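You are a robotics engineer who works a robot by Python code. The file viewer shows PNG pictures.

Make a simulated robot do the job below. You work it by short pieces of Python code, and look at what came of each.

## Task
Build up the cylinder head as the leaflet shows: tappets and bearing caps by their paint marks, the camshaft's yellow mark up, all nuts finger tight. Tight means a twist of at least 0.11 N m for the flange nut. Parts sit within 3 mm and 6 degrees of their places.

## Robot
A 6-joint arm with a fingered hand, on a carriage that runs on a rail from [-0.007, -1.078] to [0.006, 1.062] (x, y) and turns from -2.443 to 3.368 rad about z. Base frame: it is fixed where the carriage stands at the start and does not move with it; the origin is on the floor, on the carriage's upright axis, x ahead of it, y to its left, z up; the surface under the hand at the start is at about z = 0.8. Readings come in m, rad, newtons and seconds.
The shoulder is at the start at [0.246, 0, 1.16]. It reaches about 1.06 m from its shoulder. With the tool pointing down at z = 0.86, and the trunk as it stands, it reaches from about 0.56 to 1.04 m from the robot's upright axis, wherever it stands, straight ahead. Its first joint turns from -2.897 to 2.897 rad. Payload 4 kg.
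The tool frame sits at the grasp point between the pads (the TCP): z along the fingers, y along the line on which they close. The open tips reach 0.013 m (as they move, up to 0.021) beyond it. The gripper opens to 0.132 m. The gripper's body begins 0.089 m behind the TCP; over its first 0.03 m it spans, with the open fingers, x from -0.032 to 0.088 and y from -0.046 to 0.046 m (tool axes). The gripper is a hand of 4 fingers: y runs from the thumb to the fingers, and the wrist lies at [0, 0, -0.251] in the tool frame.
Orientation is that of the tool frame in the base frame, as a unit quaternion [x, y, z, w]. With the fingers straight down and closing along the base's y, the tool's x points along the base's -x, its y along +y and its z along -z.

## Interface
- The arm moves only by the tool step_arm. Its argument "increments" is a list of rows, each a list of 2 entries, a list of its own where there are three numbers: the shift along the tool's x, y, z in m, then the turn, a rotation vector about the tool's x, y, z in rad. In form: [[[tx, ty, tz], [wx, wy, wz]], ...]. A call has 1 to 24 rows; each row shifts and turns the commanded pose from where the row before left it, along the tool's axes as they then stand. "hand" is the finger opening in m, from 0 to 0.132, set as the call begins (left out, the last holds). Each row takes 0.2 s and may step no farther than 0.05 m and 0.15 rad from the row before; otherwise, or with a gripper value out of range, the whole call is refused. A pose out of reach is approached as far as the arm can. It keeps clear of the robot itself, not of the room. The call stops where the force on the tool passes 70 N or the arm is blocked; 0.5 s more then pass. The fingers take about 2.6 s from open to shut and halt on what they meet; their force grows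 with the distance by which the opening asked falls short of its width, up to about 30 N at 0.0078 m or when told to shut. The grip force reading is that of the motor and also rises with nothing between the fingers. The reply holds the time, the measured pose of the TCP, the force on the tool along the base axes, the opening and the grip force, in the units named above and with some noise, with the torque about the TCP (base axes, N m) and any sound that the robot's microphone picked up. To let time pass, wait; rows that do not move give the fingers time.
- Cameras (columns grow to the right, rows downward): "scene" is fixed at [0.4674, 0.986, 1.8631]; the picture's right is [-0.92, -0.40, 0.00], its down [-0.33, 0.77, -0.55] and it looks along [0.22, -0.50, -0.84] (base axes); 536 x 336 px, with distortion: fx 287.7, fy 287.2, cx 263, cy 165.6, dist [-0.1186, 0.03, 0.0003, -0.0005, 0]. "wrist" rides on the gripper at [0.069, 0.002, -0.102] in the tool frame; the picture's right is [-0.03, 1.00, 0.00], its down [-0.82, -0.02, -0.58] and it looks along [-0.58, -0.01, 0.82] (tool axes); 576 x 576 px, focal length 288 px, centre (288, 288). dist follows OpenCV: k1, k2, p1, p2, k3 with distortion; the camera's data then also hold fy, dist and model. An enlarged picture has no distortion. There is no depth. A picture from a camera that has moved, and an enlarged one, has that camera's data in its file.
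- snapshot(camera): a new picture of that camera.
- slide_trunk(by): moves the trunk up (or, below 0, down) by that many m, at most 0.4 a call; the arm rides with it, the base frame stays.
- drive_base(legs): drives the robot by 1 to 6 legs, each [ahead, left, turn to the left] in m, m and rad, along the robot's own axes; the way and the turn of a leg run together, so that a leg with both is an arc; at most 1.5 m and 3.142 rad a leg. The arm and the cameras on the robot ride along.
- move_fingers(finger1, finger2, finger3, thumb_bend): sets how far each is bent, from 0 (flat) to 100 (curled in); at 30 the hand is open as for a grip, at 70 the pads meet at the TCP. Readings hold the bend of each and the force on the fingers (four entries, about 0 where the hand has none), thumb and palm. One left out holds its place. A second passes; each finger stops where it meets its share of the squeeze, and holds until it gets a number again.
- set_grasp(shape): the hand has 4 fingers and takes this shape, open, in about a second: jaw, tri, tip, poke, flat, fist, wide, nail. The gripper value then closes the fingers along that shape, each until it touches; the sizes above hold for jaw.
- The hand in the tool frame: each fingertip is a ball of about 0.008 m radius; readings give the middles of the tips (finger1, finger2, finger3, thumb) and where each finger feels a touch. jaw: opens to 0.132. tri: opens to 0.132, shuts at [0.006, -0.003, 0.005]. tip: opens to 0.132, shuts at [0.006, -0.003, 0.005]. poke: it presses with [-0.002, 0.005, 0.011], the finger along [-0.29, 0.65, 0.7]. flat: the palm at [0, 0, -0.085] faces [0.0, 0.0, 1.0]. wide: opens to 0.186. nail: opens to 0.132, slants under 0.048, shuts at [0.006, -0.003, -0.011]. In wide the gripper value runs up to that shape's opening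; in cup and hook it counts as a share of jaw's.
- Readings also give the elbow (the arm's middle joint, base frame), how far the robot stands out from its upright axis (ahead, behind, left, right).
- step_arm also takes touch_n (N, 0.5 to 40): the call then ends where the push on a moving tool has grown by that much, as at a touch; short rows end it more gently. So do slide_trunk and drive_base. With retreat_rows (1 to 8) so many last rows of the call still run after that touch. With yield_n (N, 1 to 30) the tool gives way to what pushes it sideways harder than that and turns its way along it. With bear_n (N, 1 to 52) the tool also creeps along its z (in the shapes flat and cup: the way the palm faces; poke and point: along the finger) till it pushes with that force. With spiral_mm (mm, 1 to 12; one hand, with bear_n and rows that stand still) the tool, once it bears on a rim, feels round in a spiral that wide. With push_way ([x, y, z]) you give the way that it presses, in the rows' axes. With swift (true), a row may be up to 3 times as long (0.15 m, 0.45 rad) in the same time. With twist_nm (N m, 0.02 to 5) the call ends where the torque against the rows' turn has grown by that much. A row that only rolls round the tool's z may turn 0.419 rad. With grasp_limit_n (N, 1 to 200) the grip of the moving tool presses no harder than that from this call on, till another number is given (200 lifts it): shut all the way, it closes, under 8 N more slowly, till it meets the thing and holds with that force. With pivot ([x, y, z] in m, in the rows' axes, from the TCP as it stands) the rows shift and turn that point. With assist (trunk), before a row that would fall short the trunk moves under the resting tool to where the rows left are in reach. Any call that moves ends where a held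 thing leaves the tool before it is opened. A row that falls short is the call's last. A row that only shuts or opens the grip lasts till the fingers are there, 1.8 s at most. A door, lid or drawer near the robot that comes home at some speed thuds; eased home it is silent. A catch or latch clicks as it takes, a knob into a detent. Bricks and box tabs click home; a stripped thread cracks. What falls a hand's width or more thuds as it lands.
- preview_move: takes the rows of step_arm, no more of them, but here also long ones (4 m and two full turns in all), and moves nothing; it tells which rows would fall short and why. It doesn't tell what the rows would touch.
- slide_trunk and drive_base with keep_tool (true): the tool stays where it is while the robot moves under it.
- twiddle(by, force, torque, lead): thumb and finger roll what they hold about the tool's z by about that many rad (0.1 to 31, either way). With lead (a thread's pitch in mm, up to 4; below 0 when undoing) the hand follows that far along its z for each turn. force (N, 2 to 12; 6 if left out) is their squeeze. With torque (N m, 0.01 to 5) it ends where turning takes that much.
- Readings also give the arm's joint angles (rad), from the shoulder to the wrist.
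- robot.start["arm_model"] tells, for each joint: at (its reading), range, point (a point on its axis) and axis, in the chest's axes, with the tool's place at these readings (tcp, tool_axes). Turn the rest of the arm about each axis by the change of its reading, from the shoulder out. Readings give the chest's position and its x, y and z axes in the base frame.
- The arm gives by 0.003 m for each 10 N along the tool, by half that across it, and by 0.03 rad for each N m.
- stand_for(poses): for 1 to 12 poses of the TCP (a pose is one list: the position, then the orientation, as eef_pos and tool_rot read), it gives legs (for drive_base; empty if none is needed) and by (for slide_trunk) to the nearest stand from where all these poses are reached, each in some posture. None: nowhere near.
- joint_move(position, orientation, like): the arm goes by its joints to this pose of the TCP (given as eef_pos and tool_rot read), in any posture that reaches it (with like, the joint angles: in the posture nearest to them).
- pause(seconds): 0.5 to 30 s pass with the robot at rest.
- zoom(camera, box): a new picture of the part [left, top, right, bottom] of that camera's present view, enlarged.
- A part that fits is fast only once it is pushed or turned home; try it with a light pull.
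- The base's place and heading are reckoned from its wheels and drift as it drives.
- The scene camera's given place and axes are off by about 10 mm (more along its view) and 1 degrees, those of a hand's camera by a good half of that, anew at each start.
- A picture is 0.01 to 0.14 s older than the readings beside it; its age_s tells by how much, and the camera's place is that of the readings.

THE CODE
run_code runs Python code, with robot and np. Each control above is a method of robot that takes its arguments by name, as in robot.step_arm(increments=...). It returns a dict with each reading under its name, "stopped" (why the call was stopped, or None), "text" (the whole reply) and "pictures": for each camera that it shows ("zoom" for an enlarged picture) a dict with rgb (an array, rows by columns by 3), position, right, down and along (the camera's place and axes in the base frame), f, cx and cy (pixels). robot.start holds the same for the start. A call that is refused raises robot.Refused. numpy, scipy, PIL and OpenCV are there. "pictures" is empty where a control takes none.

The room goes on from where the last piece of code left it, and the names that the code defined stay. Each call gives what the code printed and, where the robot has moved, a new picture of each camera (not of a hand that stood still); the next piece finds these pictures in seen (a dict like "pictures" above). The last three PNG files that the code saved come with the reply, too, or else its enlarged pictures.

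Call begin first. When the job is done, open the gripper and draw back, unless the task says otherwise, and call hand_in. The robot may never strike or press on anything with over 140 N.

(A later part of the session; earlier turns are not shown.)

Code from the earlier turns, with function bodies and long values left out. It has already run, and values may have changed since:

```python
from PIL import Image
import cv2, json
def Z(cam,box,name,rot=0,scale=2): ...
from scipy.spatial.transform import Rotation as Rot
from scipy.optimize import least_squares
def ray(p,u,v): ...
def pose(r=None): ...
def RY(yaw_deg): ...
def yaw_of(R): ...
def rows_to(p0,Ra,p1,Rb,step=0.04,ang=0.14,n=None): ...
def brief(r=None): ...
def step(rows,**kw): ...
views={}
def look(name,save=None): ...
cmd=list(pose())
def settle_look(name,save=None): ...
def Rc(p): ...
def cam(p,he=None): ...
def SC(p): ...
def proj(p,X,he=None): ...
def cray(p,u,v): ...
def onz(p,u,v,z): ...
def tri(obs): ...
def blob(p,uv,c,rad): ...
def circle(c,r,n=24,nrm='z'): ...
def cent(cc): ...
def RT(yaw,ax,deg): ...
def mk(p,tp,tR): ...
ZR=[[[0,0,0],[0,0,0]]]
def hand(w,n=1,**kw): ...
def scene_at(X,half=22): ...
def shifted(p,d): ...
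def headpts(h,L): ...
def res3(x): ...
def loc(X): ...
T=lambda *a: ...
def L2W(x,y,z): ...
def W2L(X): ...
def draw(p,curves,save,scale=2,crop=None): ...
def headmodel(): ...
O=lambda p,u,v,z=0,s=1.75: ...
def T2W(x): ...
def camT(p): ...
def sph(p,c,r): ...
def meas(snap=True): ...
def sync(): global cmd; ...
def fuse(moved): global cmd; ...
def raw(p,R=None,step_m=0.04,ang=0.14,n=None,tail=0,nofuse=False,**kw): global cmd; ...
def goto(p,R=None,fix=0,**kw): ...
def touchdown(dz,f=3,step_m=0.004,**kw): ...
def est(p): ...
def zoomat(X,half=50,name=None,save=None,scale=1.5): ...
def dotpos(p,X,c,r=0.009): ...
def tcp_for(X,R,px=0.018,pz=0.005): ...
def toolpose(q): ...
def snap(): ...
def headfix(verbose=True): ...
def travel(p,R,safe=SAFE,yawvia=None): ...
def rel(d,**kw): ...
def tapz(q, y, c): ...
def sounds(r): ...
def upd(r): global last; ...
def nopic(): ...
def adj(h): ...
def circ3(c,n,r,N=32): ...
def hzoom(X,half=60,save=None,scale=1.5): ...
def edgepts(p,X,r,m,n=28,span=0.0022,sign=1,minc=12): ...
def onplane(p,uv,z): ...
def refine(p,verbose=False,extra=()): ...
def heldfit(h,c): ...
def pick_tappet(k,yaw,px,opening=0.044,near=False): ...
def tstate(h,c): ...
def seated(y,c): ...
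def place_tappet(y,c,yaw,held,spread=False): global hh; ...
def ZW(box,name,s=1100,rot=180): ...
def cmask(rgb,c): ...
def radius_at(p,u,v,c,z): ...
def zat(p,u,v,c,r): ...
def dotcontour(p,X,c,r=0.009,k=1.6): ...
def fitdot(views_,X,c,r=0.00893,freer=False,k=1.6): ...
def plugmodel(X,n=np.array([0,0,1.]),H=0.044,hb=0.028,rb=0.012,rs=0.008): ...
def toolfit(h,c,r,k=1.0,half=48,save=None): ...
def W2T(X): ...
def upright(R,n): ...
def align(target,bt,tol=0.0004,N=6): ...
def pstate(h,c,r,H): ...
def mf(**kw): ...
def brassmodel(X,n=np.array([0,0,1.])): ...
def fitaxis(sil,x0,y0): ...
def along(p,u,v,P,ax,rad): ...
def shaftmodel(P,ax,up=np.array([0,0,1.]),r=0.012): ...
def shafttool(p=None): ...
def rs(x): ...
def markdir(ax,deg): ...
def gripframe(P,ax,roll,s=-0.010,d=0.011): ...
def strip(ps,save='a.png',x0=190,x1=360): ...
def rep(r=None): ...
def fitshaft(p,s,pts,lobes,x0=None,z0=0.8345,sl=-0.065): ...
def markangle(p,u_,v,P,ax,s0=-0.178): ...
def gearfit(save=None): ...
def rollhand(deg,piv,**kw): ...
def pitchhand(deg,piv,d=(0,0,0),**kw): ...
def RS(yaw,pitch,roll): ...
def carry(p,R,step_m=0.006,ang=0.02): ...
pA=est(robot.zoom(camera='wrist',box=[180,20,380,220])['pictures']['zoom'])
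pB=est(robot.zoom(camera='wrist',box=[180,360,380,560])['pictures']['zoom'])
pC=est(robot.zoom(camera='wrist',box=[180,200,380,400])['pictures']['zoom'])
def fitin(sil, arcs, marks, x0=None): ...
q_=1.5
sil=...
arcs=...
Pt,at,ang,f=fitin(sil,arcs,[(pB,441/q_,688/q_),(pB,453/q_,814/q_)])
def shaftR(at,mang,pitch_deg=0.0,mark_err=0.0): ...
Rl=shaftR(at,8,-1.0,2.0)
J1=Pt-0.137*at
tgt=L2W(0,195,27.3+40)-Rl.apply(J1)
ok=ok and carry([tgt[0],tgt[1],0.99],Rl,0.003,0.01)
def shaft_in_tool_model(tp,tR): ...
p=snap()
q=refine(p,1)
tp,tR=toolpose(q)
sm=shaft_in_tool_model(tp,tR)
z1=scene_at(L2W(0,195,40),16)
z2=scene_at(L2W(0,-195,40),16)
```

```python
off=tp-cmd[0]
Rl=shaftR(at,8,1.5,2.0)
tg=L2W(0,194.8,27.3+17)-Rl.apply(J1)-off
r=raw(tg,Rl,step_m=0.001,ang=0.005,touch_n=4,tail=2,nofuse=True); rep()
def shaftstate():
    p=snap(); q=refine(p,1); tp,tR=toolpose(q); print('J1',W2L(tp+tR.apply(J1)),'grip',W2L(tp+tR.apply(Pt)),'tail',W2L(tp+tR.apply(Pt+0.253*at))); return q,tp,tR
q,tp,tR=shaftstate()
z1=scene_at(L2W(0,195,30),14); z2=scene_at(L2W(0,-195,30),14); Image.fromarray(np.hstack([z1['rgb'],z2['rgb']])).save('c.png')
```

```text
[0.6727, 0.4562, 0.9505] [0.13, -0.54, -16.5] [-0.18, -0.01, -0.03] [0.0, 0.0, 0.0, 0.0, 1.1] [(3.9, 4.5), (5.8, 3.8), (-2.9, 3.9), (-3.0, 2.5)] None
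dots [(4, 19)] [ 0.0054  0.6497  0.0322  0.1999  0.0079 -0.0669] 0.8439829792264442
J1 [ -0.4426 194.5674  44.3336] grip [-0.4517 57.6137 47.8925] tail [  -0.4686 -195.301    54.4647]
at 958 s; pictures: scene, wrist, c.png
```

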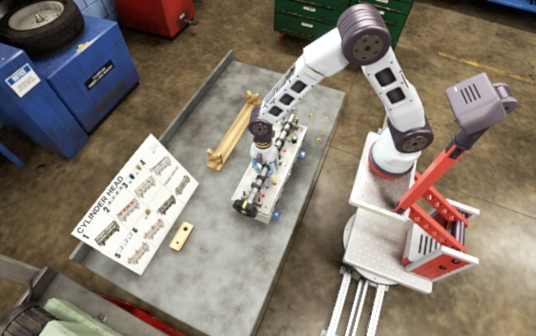

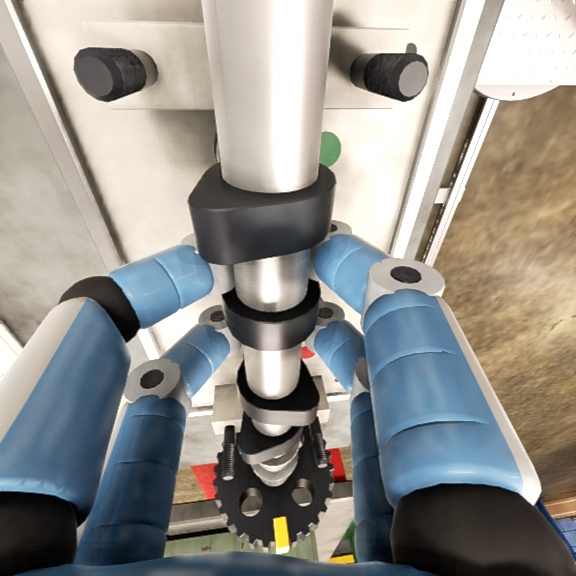

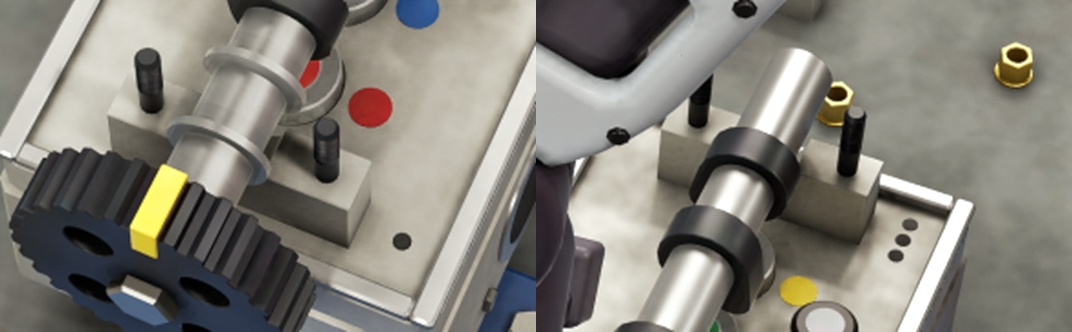

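```python
for k in range(8):
    r=rel([0,0,-0.002],step_m=0.001,tail=2); rep()
    if r['stopped'] or r['mean force'][2]>-13.5: break
q,tp,tR=shaftstate()
z1=scene_at(L2W(0,195,30),14); z2=scene_at(L2W(0,-195,30),14); Image.fromarray(np.hstack([z1['rgb'],z2['rgb']])).save('c.png')
```

```text
[0.6722, 0.4574, 0.9472] [-0.17, -0.09, -16.55] [-0.23, -0.01, 0.02] [0.0, 0.1, 0.0, 0.0, 1.2] [(3.9, 4.5), (5.8, 3.8), (-2.9, 3.9), (-3.0, 2.5)] None
[0.6729, 0.4581, 0.946] [0.19, -0.25, -16.87] [-0.22, 0.01, 0.0] [0.0, 0.0, 0.0, 0.1, 1.1] [(3.9, 4.5), (5.8, 3.8), (-2.9, 3.9), (-3.0, 2.5)] None
[0.6727, 0.4589, 0.9428] [-0.62, -0.29, -16.72] [-0.21, 0.01, 0.02] [0.0, 0.1, 0.0, 0.1, 0.9] [(3.9, 4.5), (5.8, 3.8), (-2.9, 3.9), (-3.0, 2.5)] None
[0.6734, 0.4567, 0.9416] [0.1, -0.23, -16.43] [-0.22, 0.01, 0.03] [0.1, 0.1, 0.0, 0.1, 1.0] [(3.9, 4.5), (5.8, 3.8), (-2.9, 3.9), (-3.0, 2.5)] None
[0.6736, 0.4569, 0.9413] [0.21, -0.41, -10.09] [-0.3, -0.02, 0.01] [0.0, 0.0, 0.0, 0.0, 1.0] [(3.9, 4.5), (5.8, 3.8), (-2.9, 3.9), (-3.0, 2.5)] None
dots [(4, 28), (7, 15)] [ 1.1065  1.4247  0.2139  0.5168 -0.1315 -0.3377] 1.1740263454220496
J1 [  0.7202 195.3778  34.5776] grip [ 0.6735 58.423  38.093 ] tail [   0.5873 -194.4937   44.5848]
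at 964 s; pictures: scene, wrist, c.png
```

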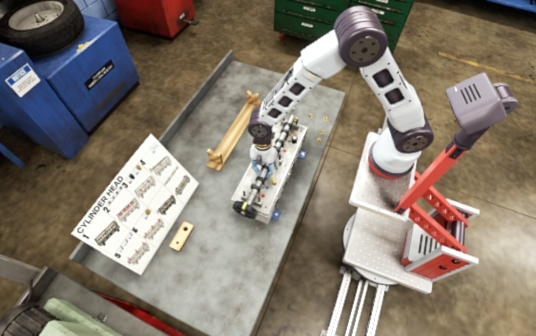

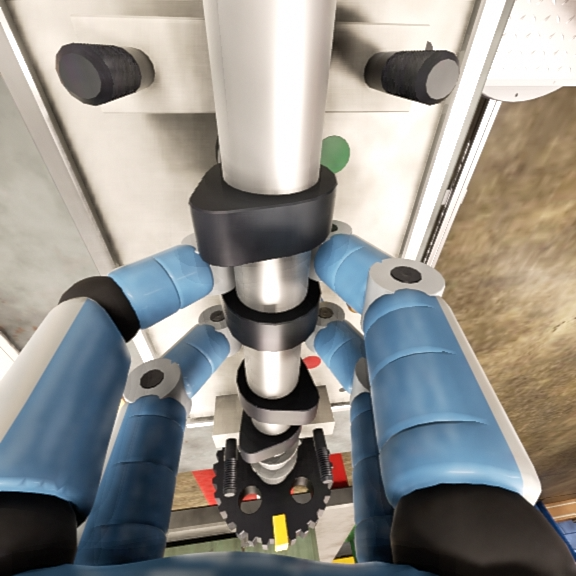

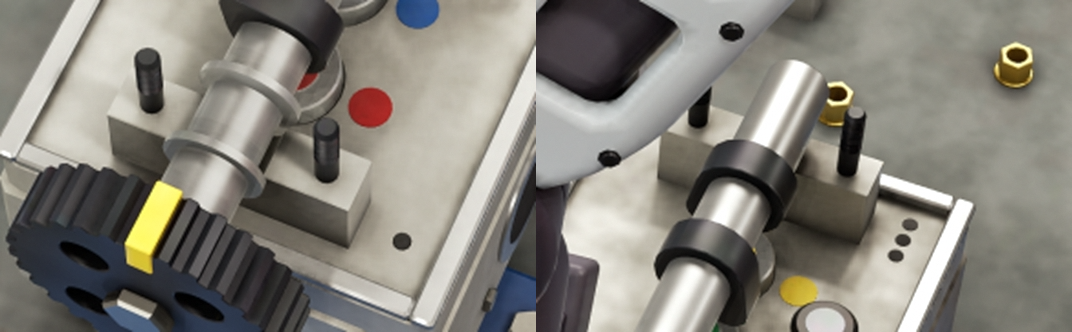

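```python
rel([0,0,0.002],step_m=0.001,tail=2); rep(); ps=[snap()]
for w in (0.0035,0.007,0.0105,0.014,0.0175,0.021):
    r=hand(w,4); rep(); ps.append(snap())
    if r['stopped'] or r.get('mean force',[0,0,0])[2]>-1.5: break
strip(ps)
z1=scene_at(L2W(0,195,30),14); z2=scene_at(L2W(0,-195,30),14); Image.fromarray(np.hstack([z1['rgb'],z2['rgb']])).save('c.png')
```

```text
[0.6722, 0.4579, 0.9421] [0.2, 0.65, -14.77] [-0.24, 0.0, 0.0] [0.0, 0.0, 0.0, 0.0, 1.1] [(3.9, 4.5), (5.8, 3.8), (-2.9, 3.9), (-3.0, 2.5)] None
[0.6717, 0.4574, 0.9419] [0.26, -0.2, -4.97] [-0.26, -0.04, 0.02] [10.7, 3.6, 4.6, 0.1, 12.9] [(6.3, 4.1), (9.4, 5.0), (-7.0, 5.2), (-6.1, 3.1)] None
[0.6727, 0.4572, 0.9409] [-0.21, -0.02, -3.63] [-0.35, -0.06, 0.03] [4.8, 4.6, 6.6, 0.1, 12.0] [(6.6, 3.5), (8.4, 4.6), (-7.7, 3.7), (-6.4, 1.4)] None
[0.6727, 0.4571, 0.9407] [-0.72, 0.68, -0.86] [-0.37, -0.02, 0.03] [6.8, 3.2, 7.7, 0.1, 14.1] [(7.6, 3.2), (9.6, 4.1), (-7.7, 3.7), (-6.4, 1.4)] None
at 970 s; pictures: scene, wrist, a.png, c.png
```

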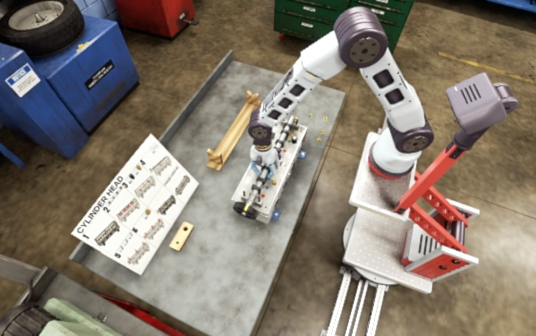

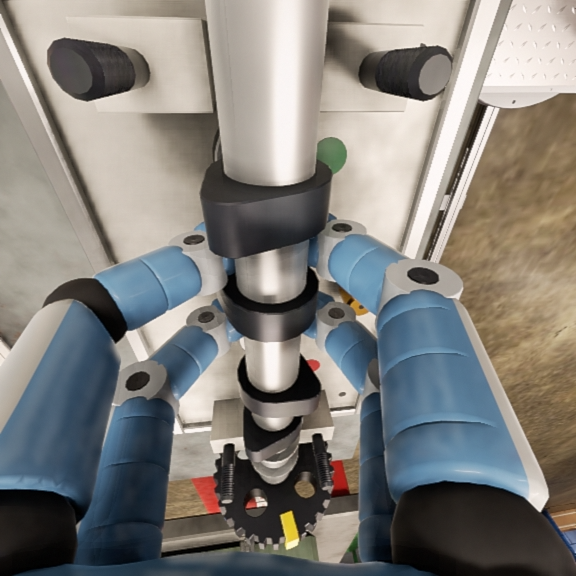

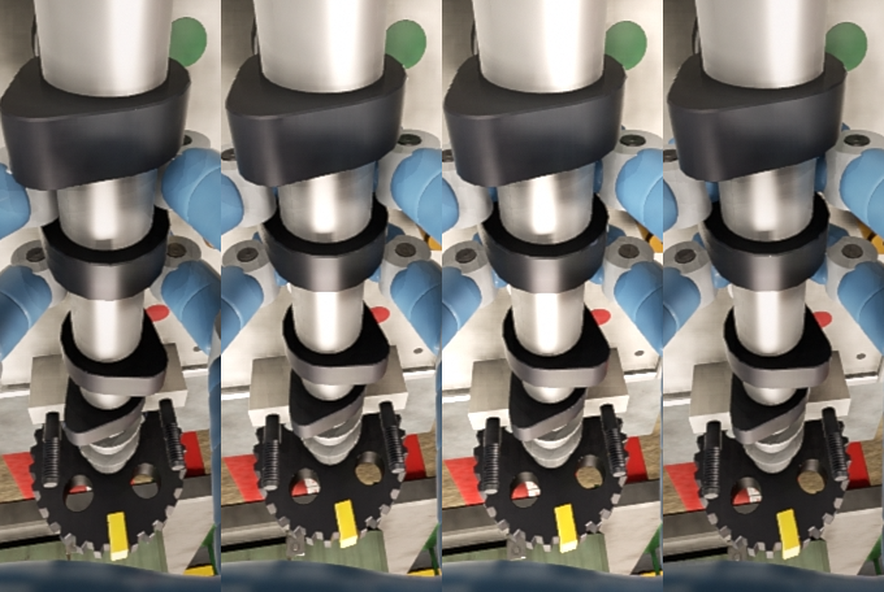

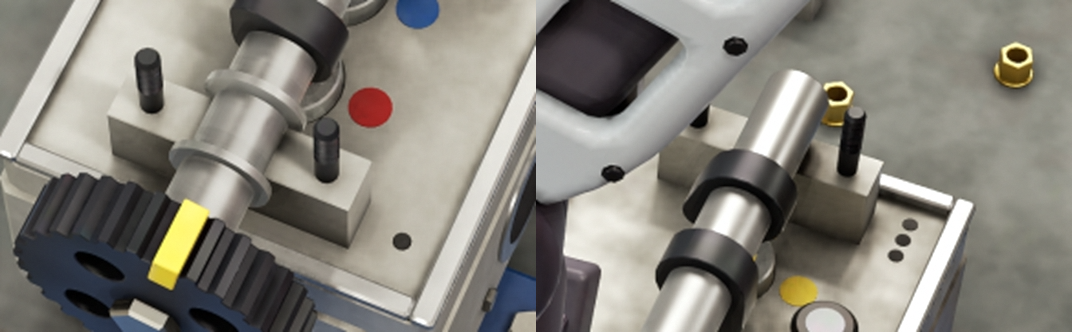

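```python
ps=[]
for w,dz in ((0.014,0.002),(0.018,0.001),(0.022,0),(0.03,0),(0.042,0)):
    r=rel([0,0,dz],step_m=0.001,tail=4,hand=w) if dz else hand(w,4); rep(); ps.append(snap())
    if r['stopped']: print(r['stopped'])
strip(ps)
z1=scene_at(L2W(0,195,30),14); z2=scene_at(L2W(0,-195,30),14); Image.fromarray(np.hstack([z1['rgb'],z2['rgb']])).save('c.png')
```

```text
[0.6726, 0.4585, 0.9415] [-1.34, -1.22, -3.26] [-0.05, -0.02, -0.07] [3.8, 4.4, 4.7, 0.0, 2.1] [(12.4, 4.0), (13.1, 4.7), (-13.9, 5.2), (-14.3, 4.0)] None
[0.6726, 0.4584, 0.9448] [-0.56, -0.77, -3.38] [-0.01, -0.02, -0.02] [1.9, 0.8, 1.9, 0.0, 1.5] [(14.7, 5.3), (16.4, 5.0), (-16.8, 4.3), (-15.6, 3.8)] None
[0.6724, 0.457, 0.9436] [-0.94, -0.69, -2.28] [0.01, 0.03, -0.06] [1.0, 0.0, 0.9, 0.1, 1.4] [(14.2, 5.3), (17.0, 3.9), (-17.4, 5.4), (-16.6, 4.1)] None
[0.6726, 0.4571, 0.9441] [-0.29, -0.42, -0.48] [0.0, 0.0, -0.01] [0.0, 0.1, 0.0, 0.1, 0.7] [(22.3, 5.6), (23.0, 5.0), (-22.4, 4.7), (-22.3, 5.7)] None
[0.6728, 0.4563, 0.9448] [-0.05, -0.15, -0.22] [-0.02, -0.02, 0.0] [0.0, 0.0, 0.1, 0.1, 0.1] [(29.6, 4.4), (28.6, 4.6), (-29.5, 5.2), (-29.2, 5.5)] None
at 978 s; pictures: scene, wrist, a.png, c.png
```

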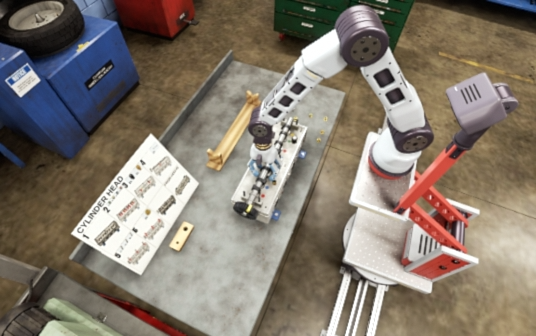

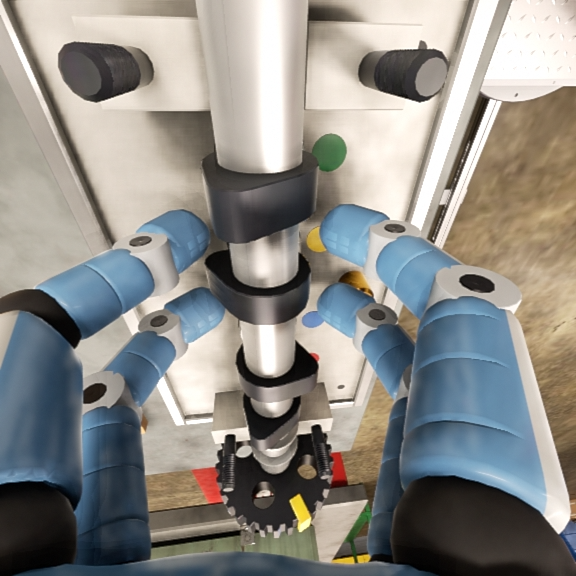

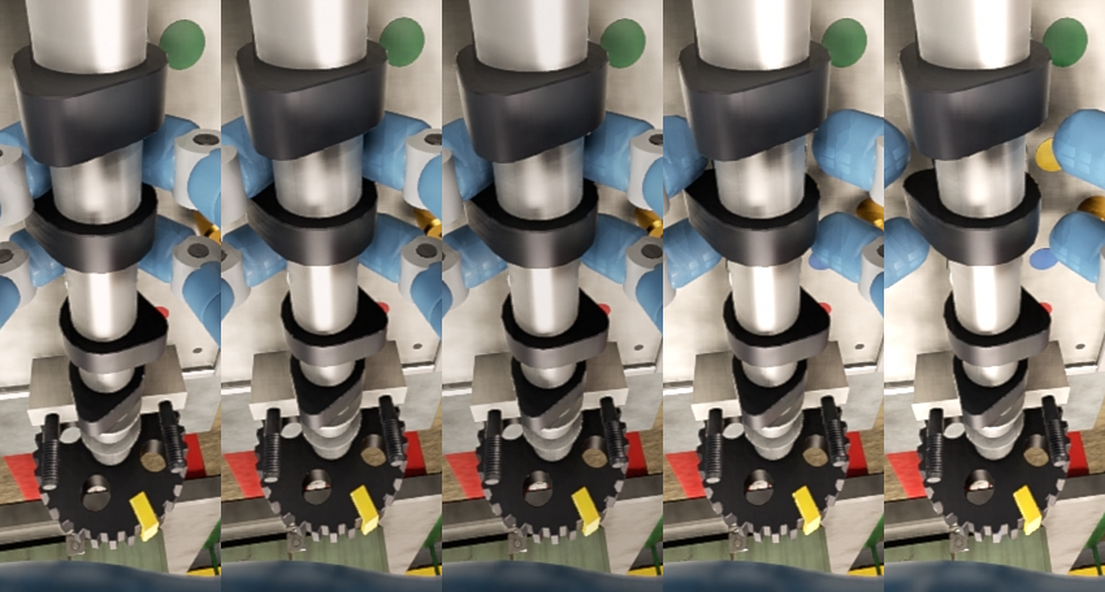

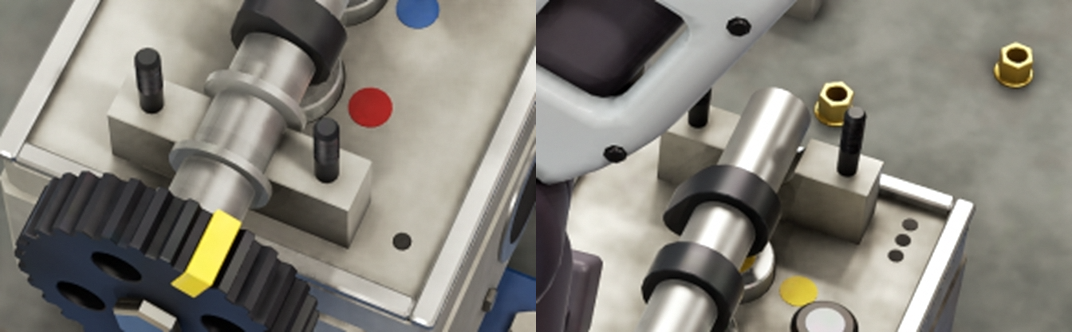

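```python
hand(0.056,2); sync(); goto(cmd[0]+[0,0,0.04],step_m=0.01); goto([cmd[0][0],cmd[0][1],1.06]); hand(0.1)
SAFE=1.05
def travel(p,R,safe=None):
    safe=safe or SAFE; p=np.array(p,float)
    if cmd[0][2]<safe-0.002: goto([cmd[0][0],cmd[0][1],safe])
    f=lambda y: y-360 if y>115 else y
    y0,y1=f(yaw_of(cmd[1])),f(yaw_of(R))
    top=np.array([p[0],p[1],max(safe,p[2])])
    if abs(y1-y0)>170: goto((cmd[0]+top)/2,RY((y0+y1)/2))
    goto(top,R)
    if p[2]<top[2]: goto(p,R)
travel(L2W(0,300,100),RY(-90.3)); goto(L2W(0,300,90),fix=1)
p=hzoom(L2W(0,250,35),90); views['g1']=p
hy=L2W(0,1000,0)-L2W(0,0,0); Ph=L2W(0,58,27.3); ah=-hy
sm=shaftmodel(Ph,ah,markdir(-ah,-24)); draw(p,[sm[9],sm[10],circ3(L2W(0,255.5,27.3),hy+[0,0,1e-9],0.044) if False else np.array([L2W(44*np.sin(t),255.5,27.3+44*np.cos(t)) for t in np.linspace(0,6.283,48)]),np.array([L2W(0,255.5,27.3)])],'a.png',1.75);
```

```text
no dots
at 990 s; pictures: scene, wrist, a.png
```

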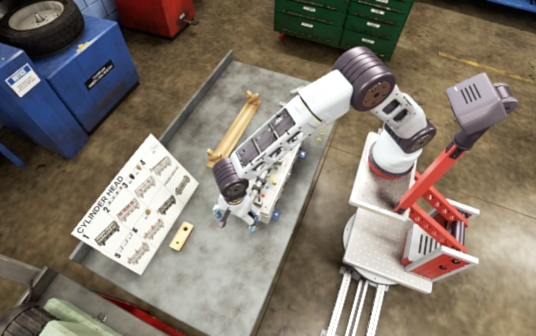

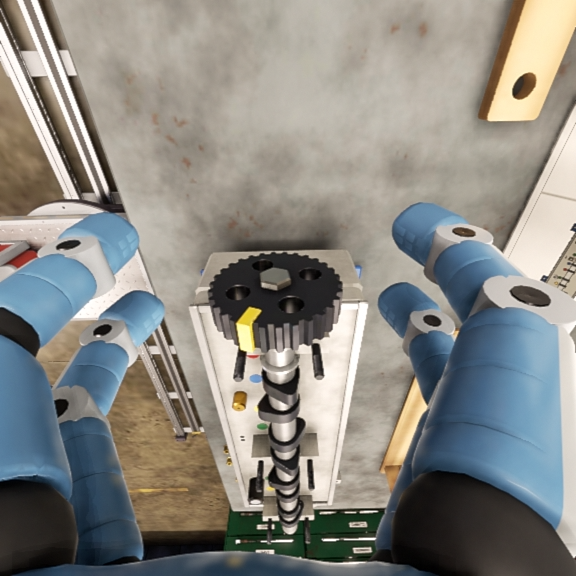

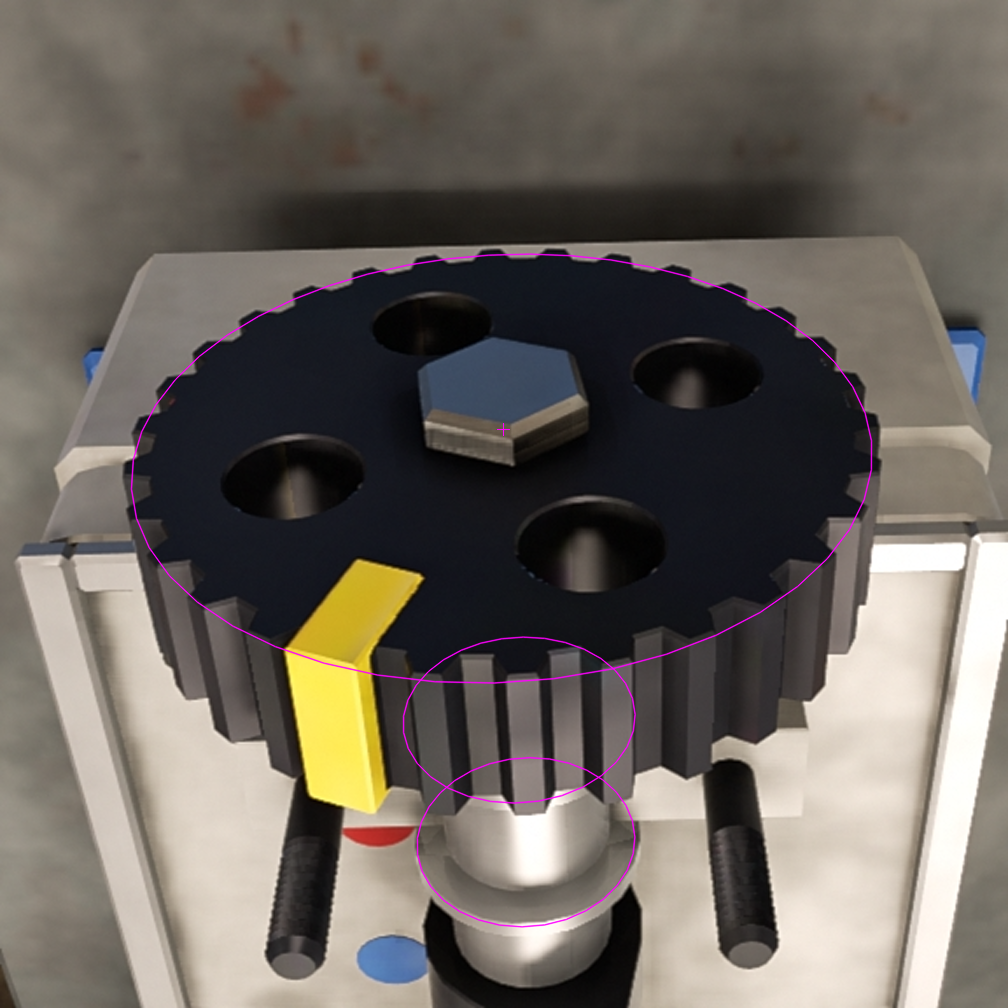

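```python
def ony(p,u_,v,yl):
    o,d=cray(p,u_,v);c=L2W(0,yl,0);return W2L(o+d*((c-o)@hy)/(d@hy))
def gearangle(p,s,holes,mark=None,yl=256.5):
    H=np.array([ony(p,u_/s,v/s,yl) for u_,v in holes])[:,[0,2]];c=H.mean(0);a=np.degrees(np.arctan2(H[:,0]-c[0],H[:,1]-c[1]));a=(a%90)-45
    print('centre',c,'radii',np.linalg.norm(H-c,axis=1),'angle',a,a.mean())
    if mark: m=ony(p,mark[0]/s,mark[1]/s,yl+0.7)[[0,2]]-c;print('mark',np.degrees(np.arctan2(m[0],m[1])))
    return a.mean()
ga=gearangle(p,1.75,[(432,324),(698,373),(591,544),(293,477)],(391,568))
# pinch with the near pair, closing along the shaft; spare pair toward -x, clear of the gear
R=RY(-180.3); NEAR=np.array([0.018,0.0005,0.005])
def gp(a,rad=35): return L2W(rad*np.sin(np.radians(a)),246.5,27.6+rad*np.cos(np.radians(a)))
hand(0.036); travel(gp(-16)+[0,0,0.04]-R.apply(NEAR),R); goto(gp(-16)+[0,0,0.025]-R.apply(NEAR),R,fix=1)
r=raw(gp(-16)-R.apply(NEAR),R,step_m=0.004,touch_n=3); brief()
p=snap(); Image.fromarray(p['rgb'][100:400,120:420]).resize((750,750),Image.LANCZOS).save('a.png')
```

```text
centre [ 0.1188 27.414 ] radii [25.6274 26.1487 25.6652 26.0907] angle [-22.1303 -22.5711 -22.2605 -22.6549] -22.404165677084755
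mark -22.356349620058175
p [0.6466 0.6353 0.9853] yaw 179.8 z [-0.    -0.004 -1.   ] F [-0.4, -0.1, -0.2] T [0.01, 0.01, 0.02] w 0.0346 g 0.0 stop None
at 999 s; pictures: scene, wrist, a.png
```

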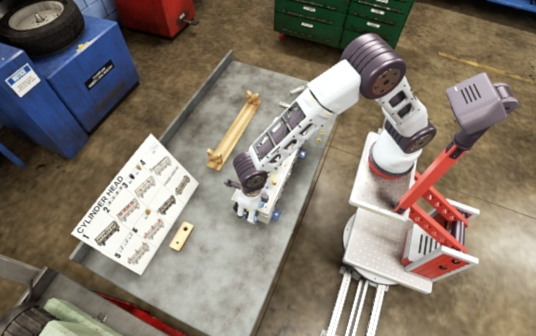

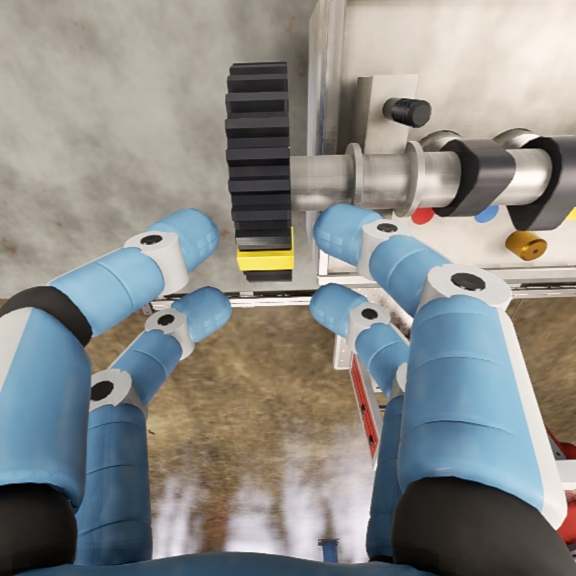

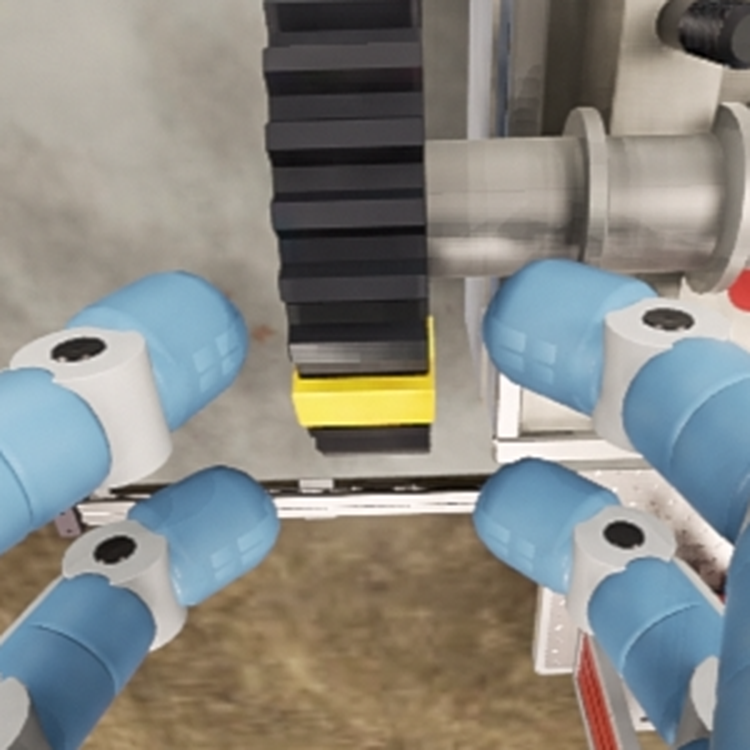

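```python
hand(0.012,grasp_limit_n=9); hand(0.012,3); rep()
def swing(deg,n=12,**kw):
    c=L2W(0,246.5,27.5); piv=W2T(c); Rw=Rot.from_rotvec(hy*np.radians(deg)); R1=Rw*cmd[1]
    rv=(cmd[1].inv()*R1).as_rotvec()/n
    r=upd(robot.step_arm(increments=[[[0,0,0],rv.tolist()]]*n+ZR*2,pivot=piv.tolist(),**kw))
    if r['stopped']: sync()
    else: cmd[0]=c-R1.apply(piv); cmd[1]=R1
    return r
for k in range(2):
    r=swing(11.2); rep()
    if r['stopped'] or np.linalg.norm(r['mean force'])>10: break
hand(0.036,3); rep(); sync()
goto(cmd[0]-cmd[1].apply([0,0,0.04]),step_m=0.01); goto([cmd[0][0],cmd[0][1],SAFE],RY(-180))
travel(L2W(0,300,100),RY(-90.3)); goto(L2W(0,300,90),fix=1)
p=zoomat(L2W(0,250,35),90,save='a.png',scale=1.5)
```

```text
[0.6466, 0.6354, 0.985] [-0.04, 0.38, -0.14] [0.0, 0.01, 0.01] [6.3, 0.0, 0.0, 0.0, 6.9] [(16.0, 5.3), (5.5, 2.3), (-7.8, 2.7), (-14.7, 5.1)] None
[0.6538, 0.6351, 0.9904] [-3.99, 0.49, -0.44] [0.0, 0.02, 0.03] [3.9, 0.0, 0.1, 0.0, 4.3] [(16.0, 5.3), (10.2, 3.1), (-10.7, 3.5), (-14.5, 5.8)] None
[0.6618, 0.6354, 0.9933] [-2.76, 0.87, 0.46] [-0.02, 0.04, 0.0] [3.4, 0.1, 0.1, 0.1, 3.9] [(16.7, 5.8), (9.8, 4.1), (-11.3, 5.1), (-15.6, 6.2)] None
[0.6629, 0.6359, 0.9936] [-0.67, 0.09, 0.24] [0.04, 0.0, 0.01] [0.0, 0.1, 0.1, 0.1, 0.0] [(27.3, 5.2), (25.8, 4.6), (-26.1, 4.7), (-26.3, 4.3)] None
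at 1016 s; pictures: scene, wrist, a.png
```

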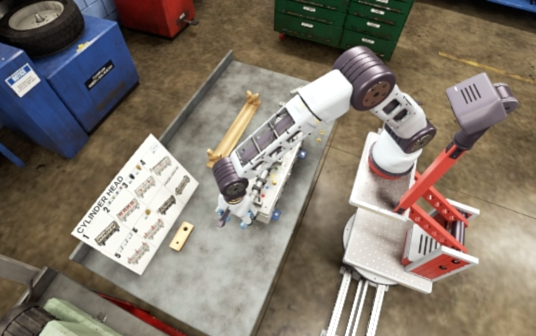

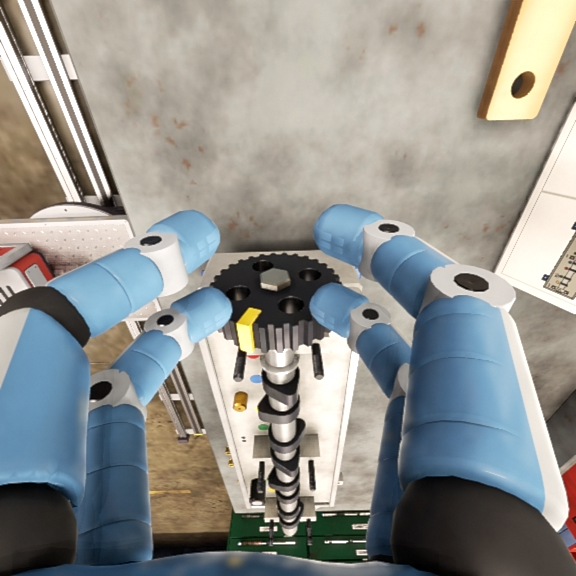

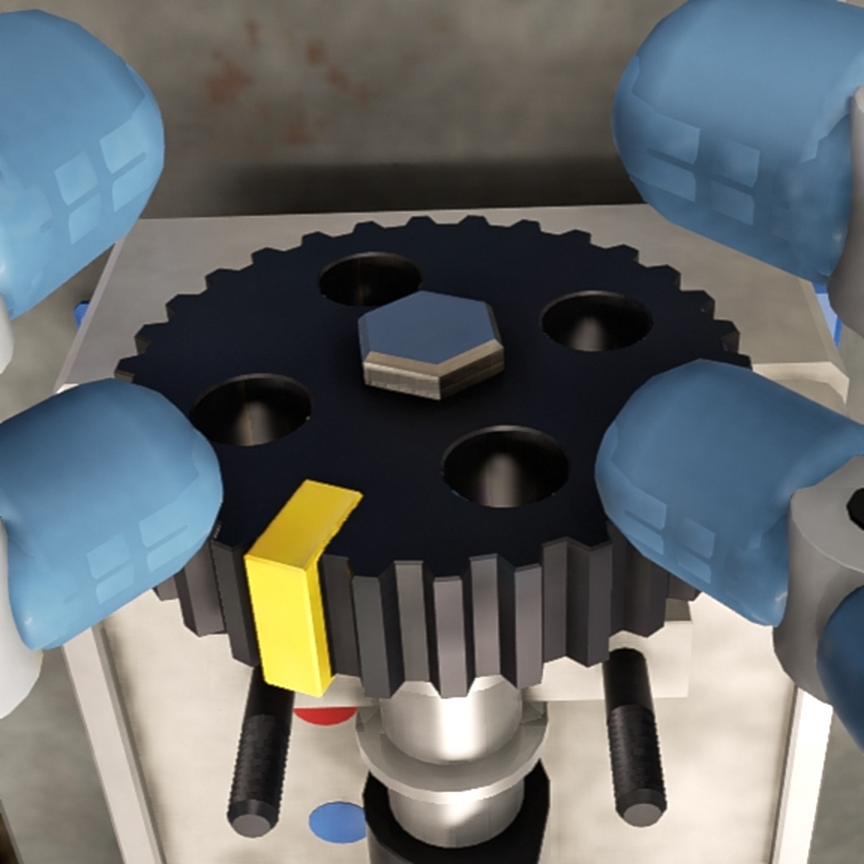

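```python
def grip_gear(a=-16,lim=24):
    R=RY(-180.3); hand(0.036)
    travel(gp(a)+[0,0,0.04]-R.apply(NEAR),R); goto(gp(a)+[0,0,0.025]-R.apply(NEAR),R,fix=1)
    r=raw(gp(a,34)-R.apply(NEAR),R,step_m=0.004,touch_n=3)
    hand(0.005,grasp_limit_n=9); hand(0.005,2); hand(0.0,4,grasp_limit_n=lim); rep()
grip_gear(); ps=[snap()]
for k in range(4):
    r=swing(5.6,6); rep(); ps.append(snap())
    if r['stopped'] or np.linalg.norm(r['mean force'])>14: break
Image.fromarray(np.hstack([p['rgb'][40:330,190:400] for p in ps])).save('a.png')
```

```text
[0.6476, 0.6362, 0.9848] [0.11, 1.39, 0.05] [-0.02, 0.03, 0.03] [21.7, 0.0, 0.0, 0.1, 23.3] [(15.1, 4.7), (4.1, 2.1), (-5.7, 2.6), (-13.7, 4.9)] None
[0.6504, 0.6348, 0.9879] [-3.9, 1.22, -0.97] [0.0, 0.03, -0.01] [22.3, 0.0, 0.1, 0.0, 23.4] [(15.1, 4.7), (4.1, 2.1), (-5.7, 2.6), (-13.7, 4.9)] None
[0.6544, 0.6342, 0.9894] [-0.74, 0.0, 1.39] [0.02, 0.01, 0.0] [23.8, 0.0, 0.1, 0.1, 24.0] [(16.1, 4.8), (4.1, 2.1), (-5.7, 2.6), (-13.7, 4.9)] None
[0.6619, 0.6344, 0.991] [2.5, -1.35, -0.72] [0.03, 0.01, 0.08] [24.6, 0.1, 0.0, 0.0, 23.5] [(16.1, 4.8), (4.1, 2.1), (-5.7, 2.6), (-14.6, 5.3)] None
[0.6632, 0.6359, 0.9927] [-1.66, 1.21, 1.06] [0.01, 0.03, -0.05] [22.5, 0.0, 0.1, 0.1, 23.4] [(15.6, 5.2), (4.1, 2.1), (-5.7, 2.6), (-14.2, 4.9)] None
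at 1034 s; pictures: scene, wrist, a.png
```

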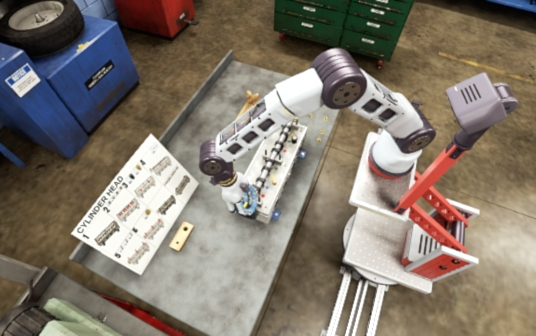

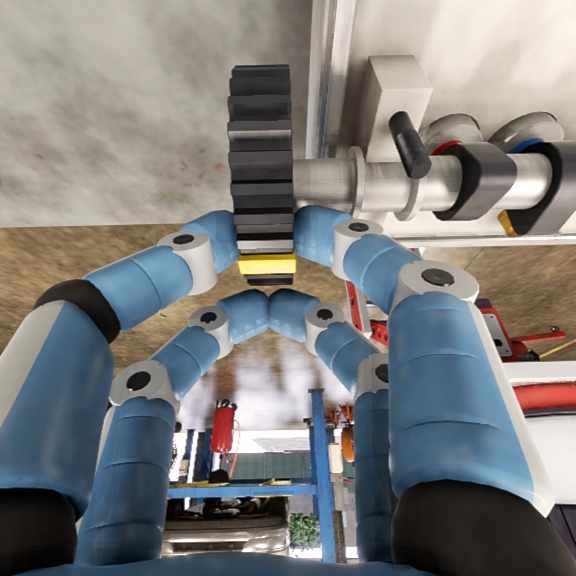

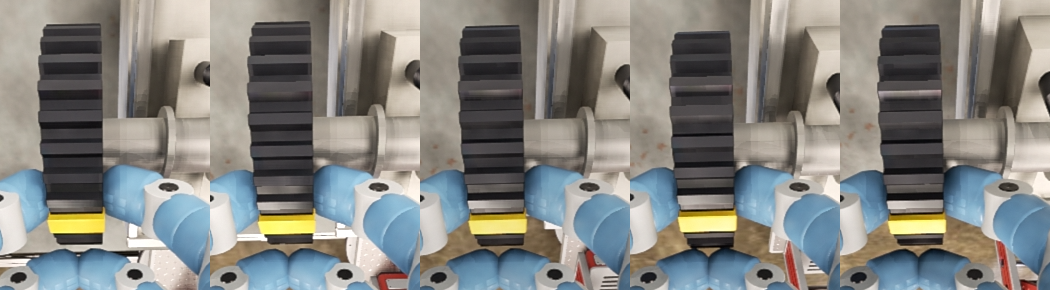

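```python
def release_gear():
    hand(0.036,3); rep(); sync()
    goto(cmd[0]-cmd[1].apply([0,0,0.04]),step_m=0.01); goto([cmd[0][0],cmd[0][1],SAFE],RY(-180)); hand(0.1)
    travel(L2W(0,300,100),RY(-90.3)); goto(L2W(0,300,90),fix=1)
    return zoomat(L2W(0,250,35),90,save='a.png',scale=1.5)
p=release_gear()
```

```text
[0.6633, 0.6357, 0.9926] [-0.4, 0.12, 0.48] [0.01, 0.03, 0.0] [0.0, 0.0, 0.0, 0.0, 0.1] [(26.0, 4.1), (25.7, 5.1), (-26.0, 5.2), (-26.9, 6.3)] None
at 1044 s; pictures: scene, wrist, a.png
```

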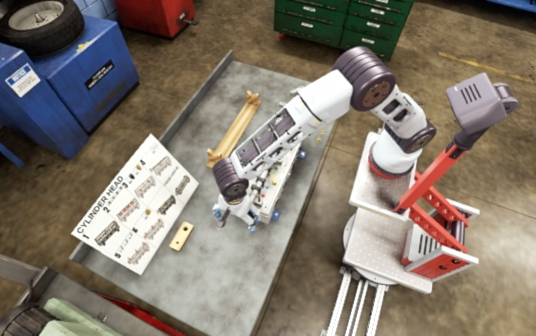

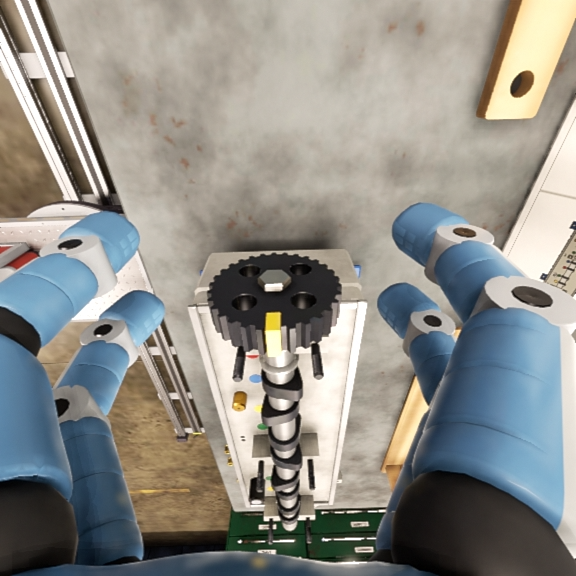

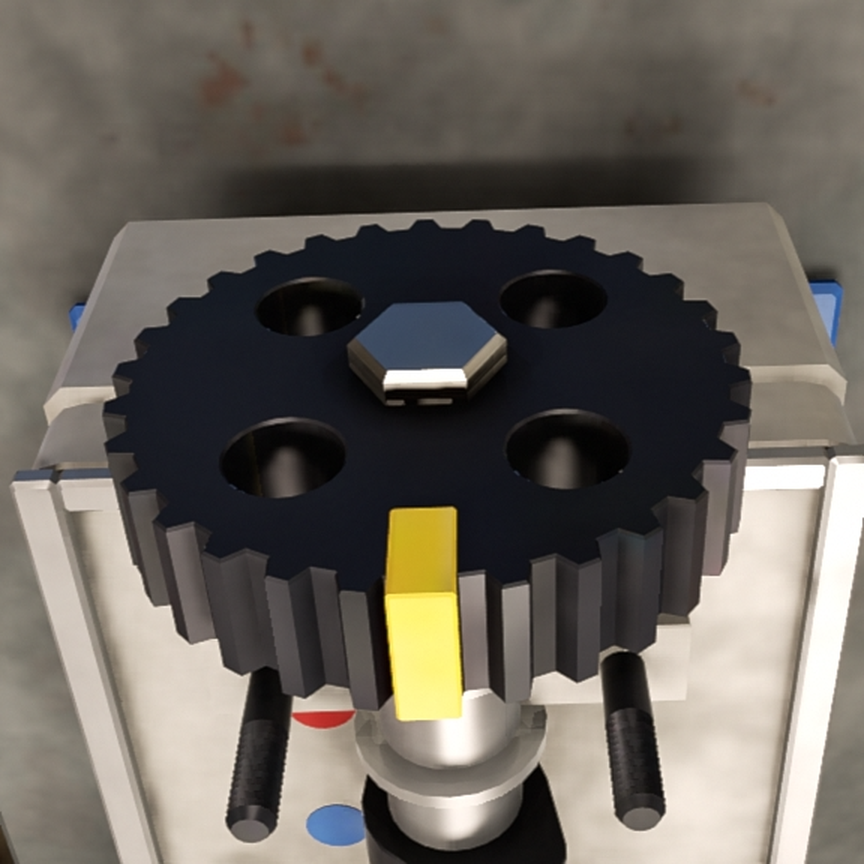

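```python
gearangle(p,1.5,[(311,306),(553,298),(568,449),(283,457)],(423,507))
ims=[]
for yl in (195,0,-195):
    travel(L2W(-20,yl,115),RY(0)); p=hzoom(L2W(0,yl,27),55)
    sm=[np.array([L2W(12*np.sin(t),yl+dy,27.3+12*np.cos(t)) for t in np.linspace(-1.57,1.57,20)]) for dy in(-9,9)]
    ims.append(cv2.resize(draw(p,sm,None,1),(440,440)))
Image.fromarray(np.hstack(ims)).save('a.png')
hand(0.132); travel([0.68,0.02,1.05],RY(0)); goto([0.68,0.0,1.0],fix=1); views['n1']=snap(); Image.fromarray(views['n1']['rgb']).resize((1152,1152),Image.LANCZOS).save('b.png')
goto([0.68,0.04,1.03],RY(-90),fix=1); views['n2']=snap(); Image.fromarray(views['n2']['rgb']).resize((1152,1152),Image.LANCZOS).save('c.png')
```

```text
centre [-0.1944 29.6953] radii [25.6636 25.9238 25.8829 25.9147] angle [-0.2991  0.3239 -0.316  -0.1607] -0.11298309763339986
mark -0.17972483477824924
at 1061 s; pictures: scene, wrist, a.png, b.png, c.png
```

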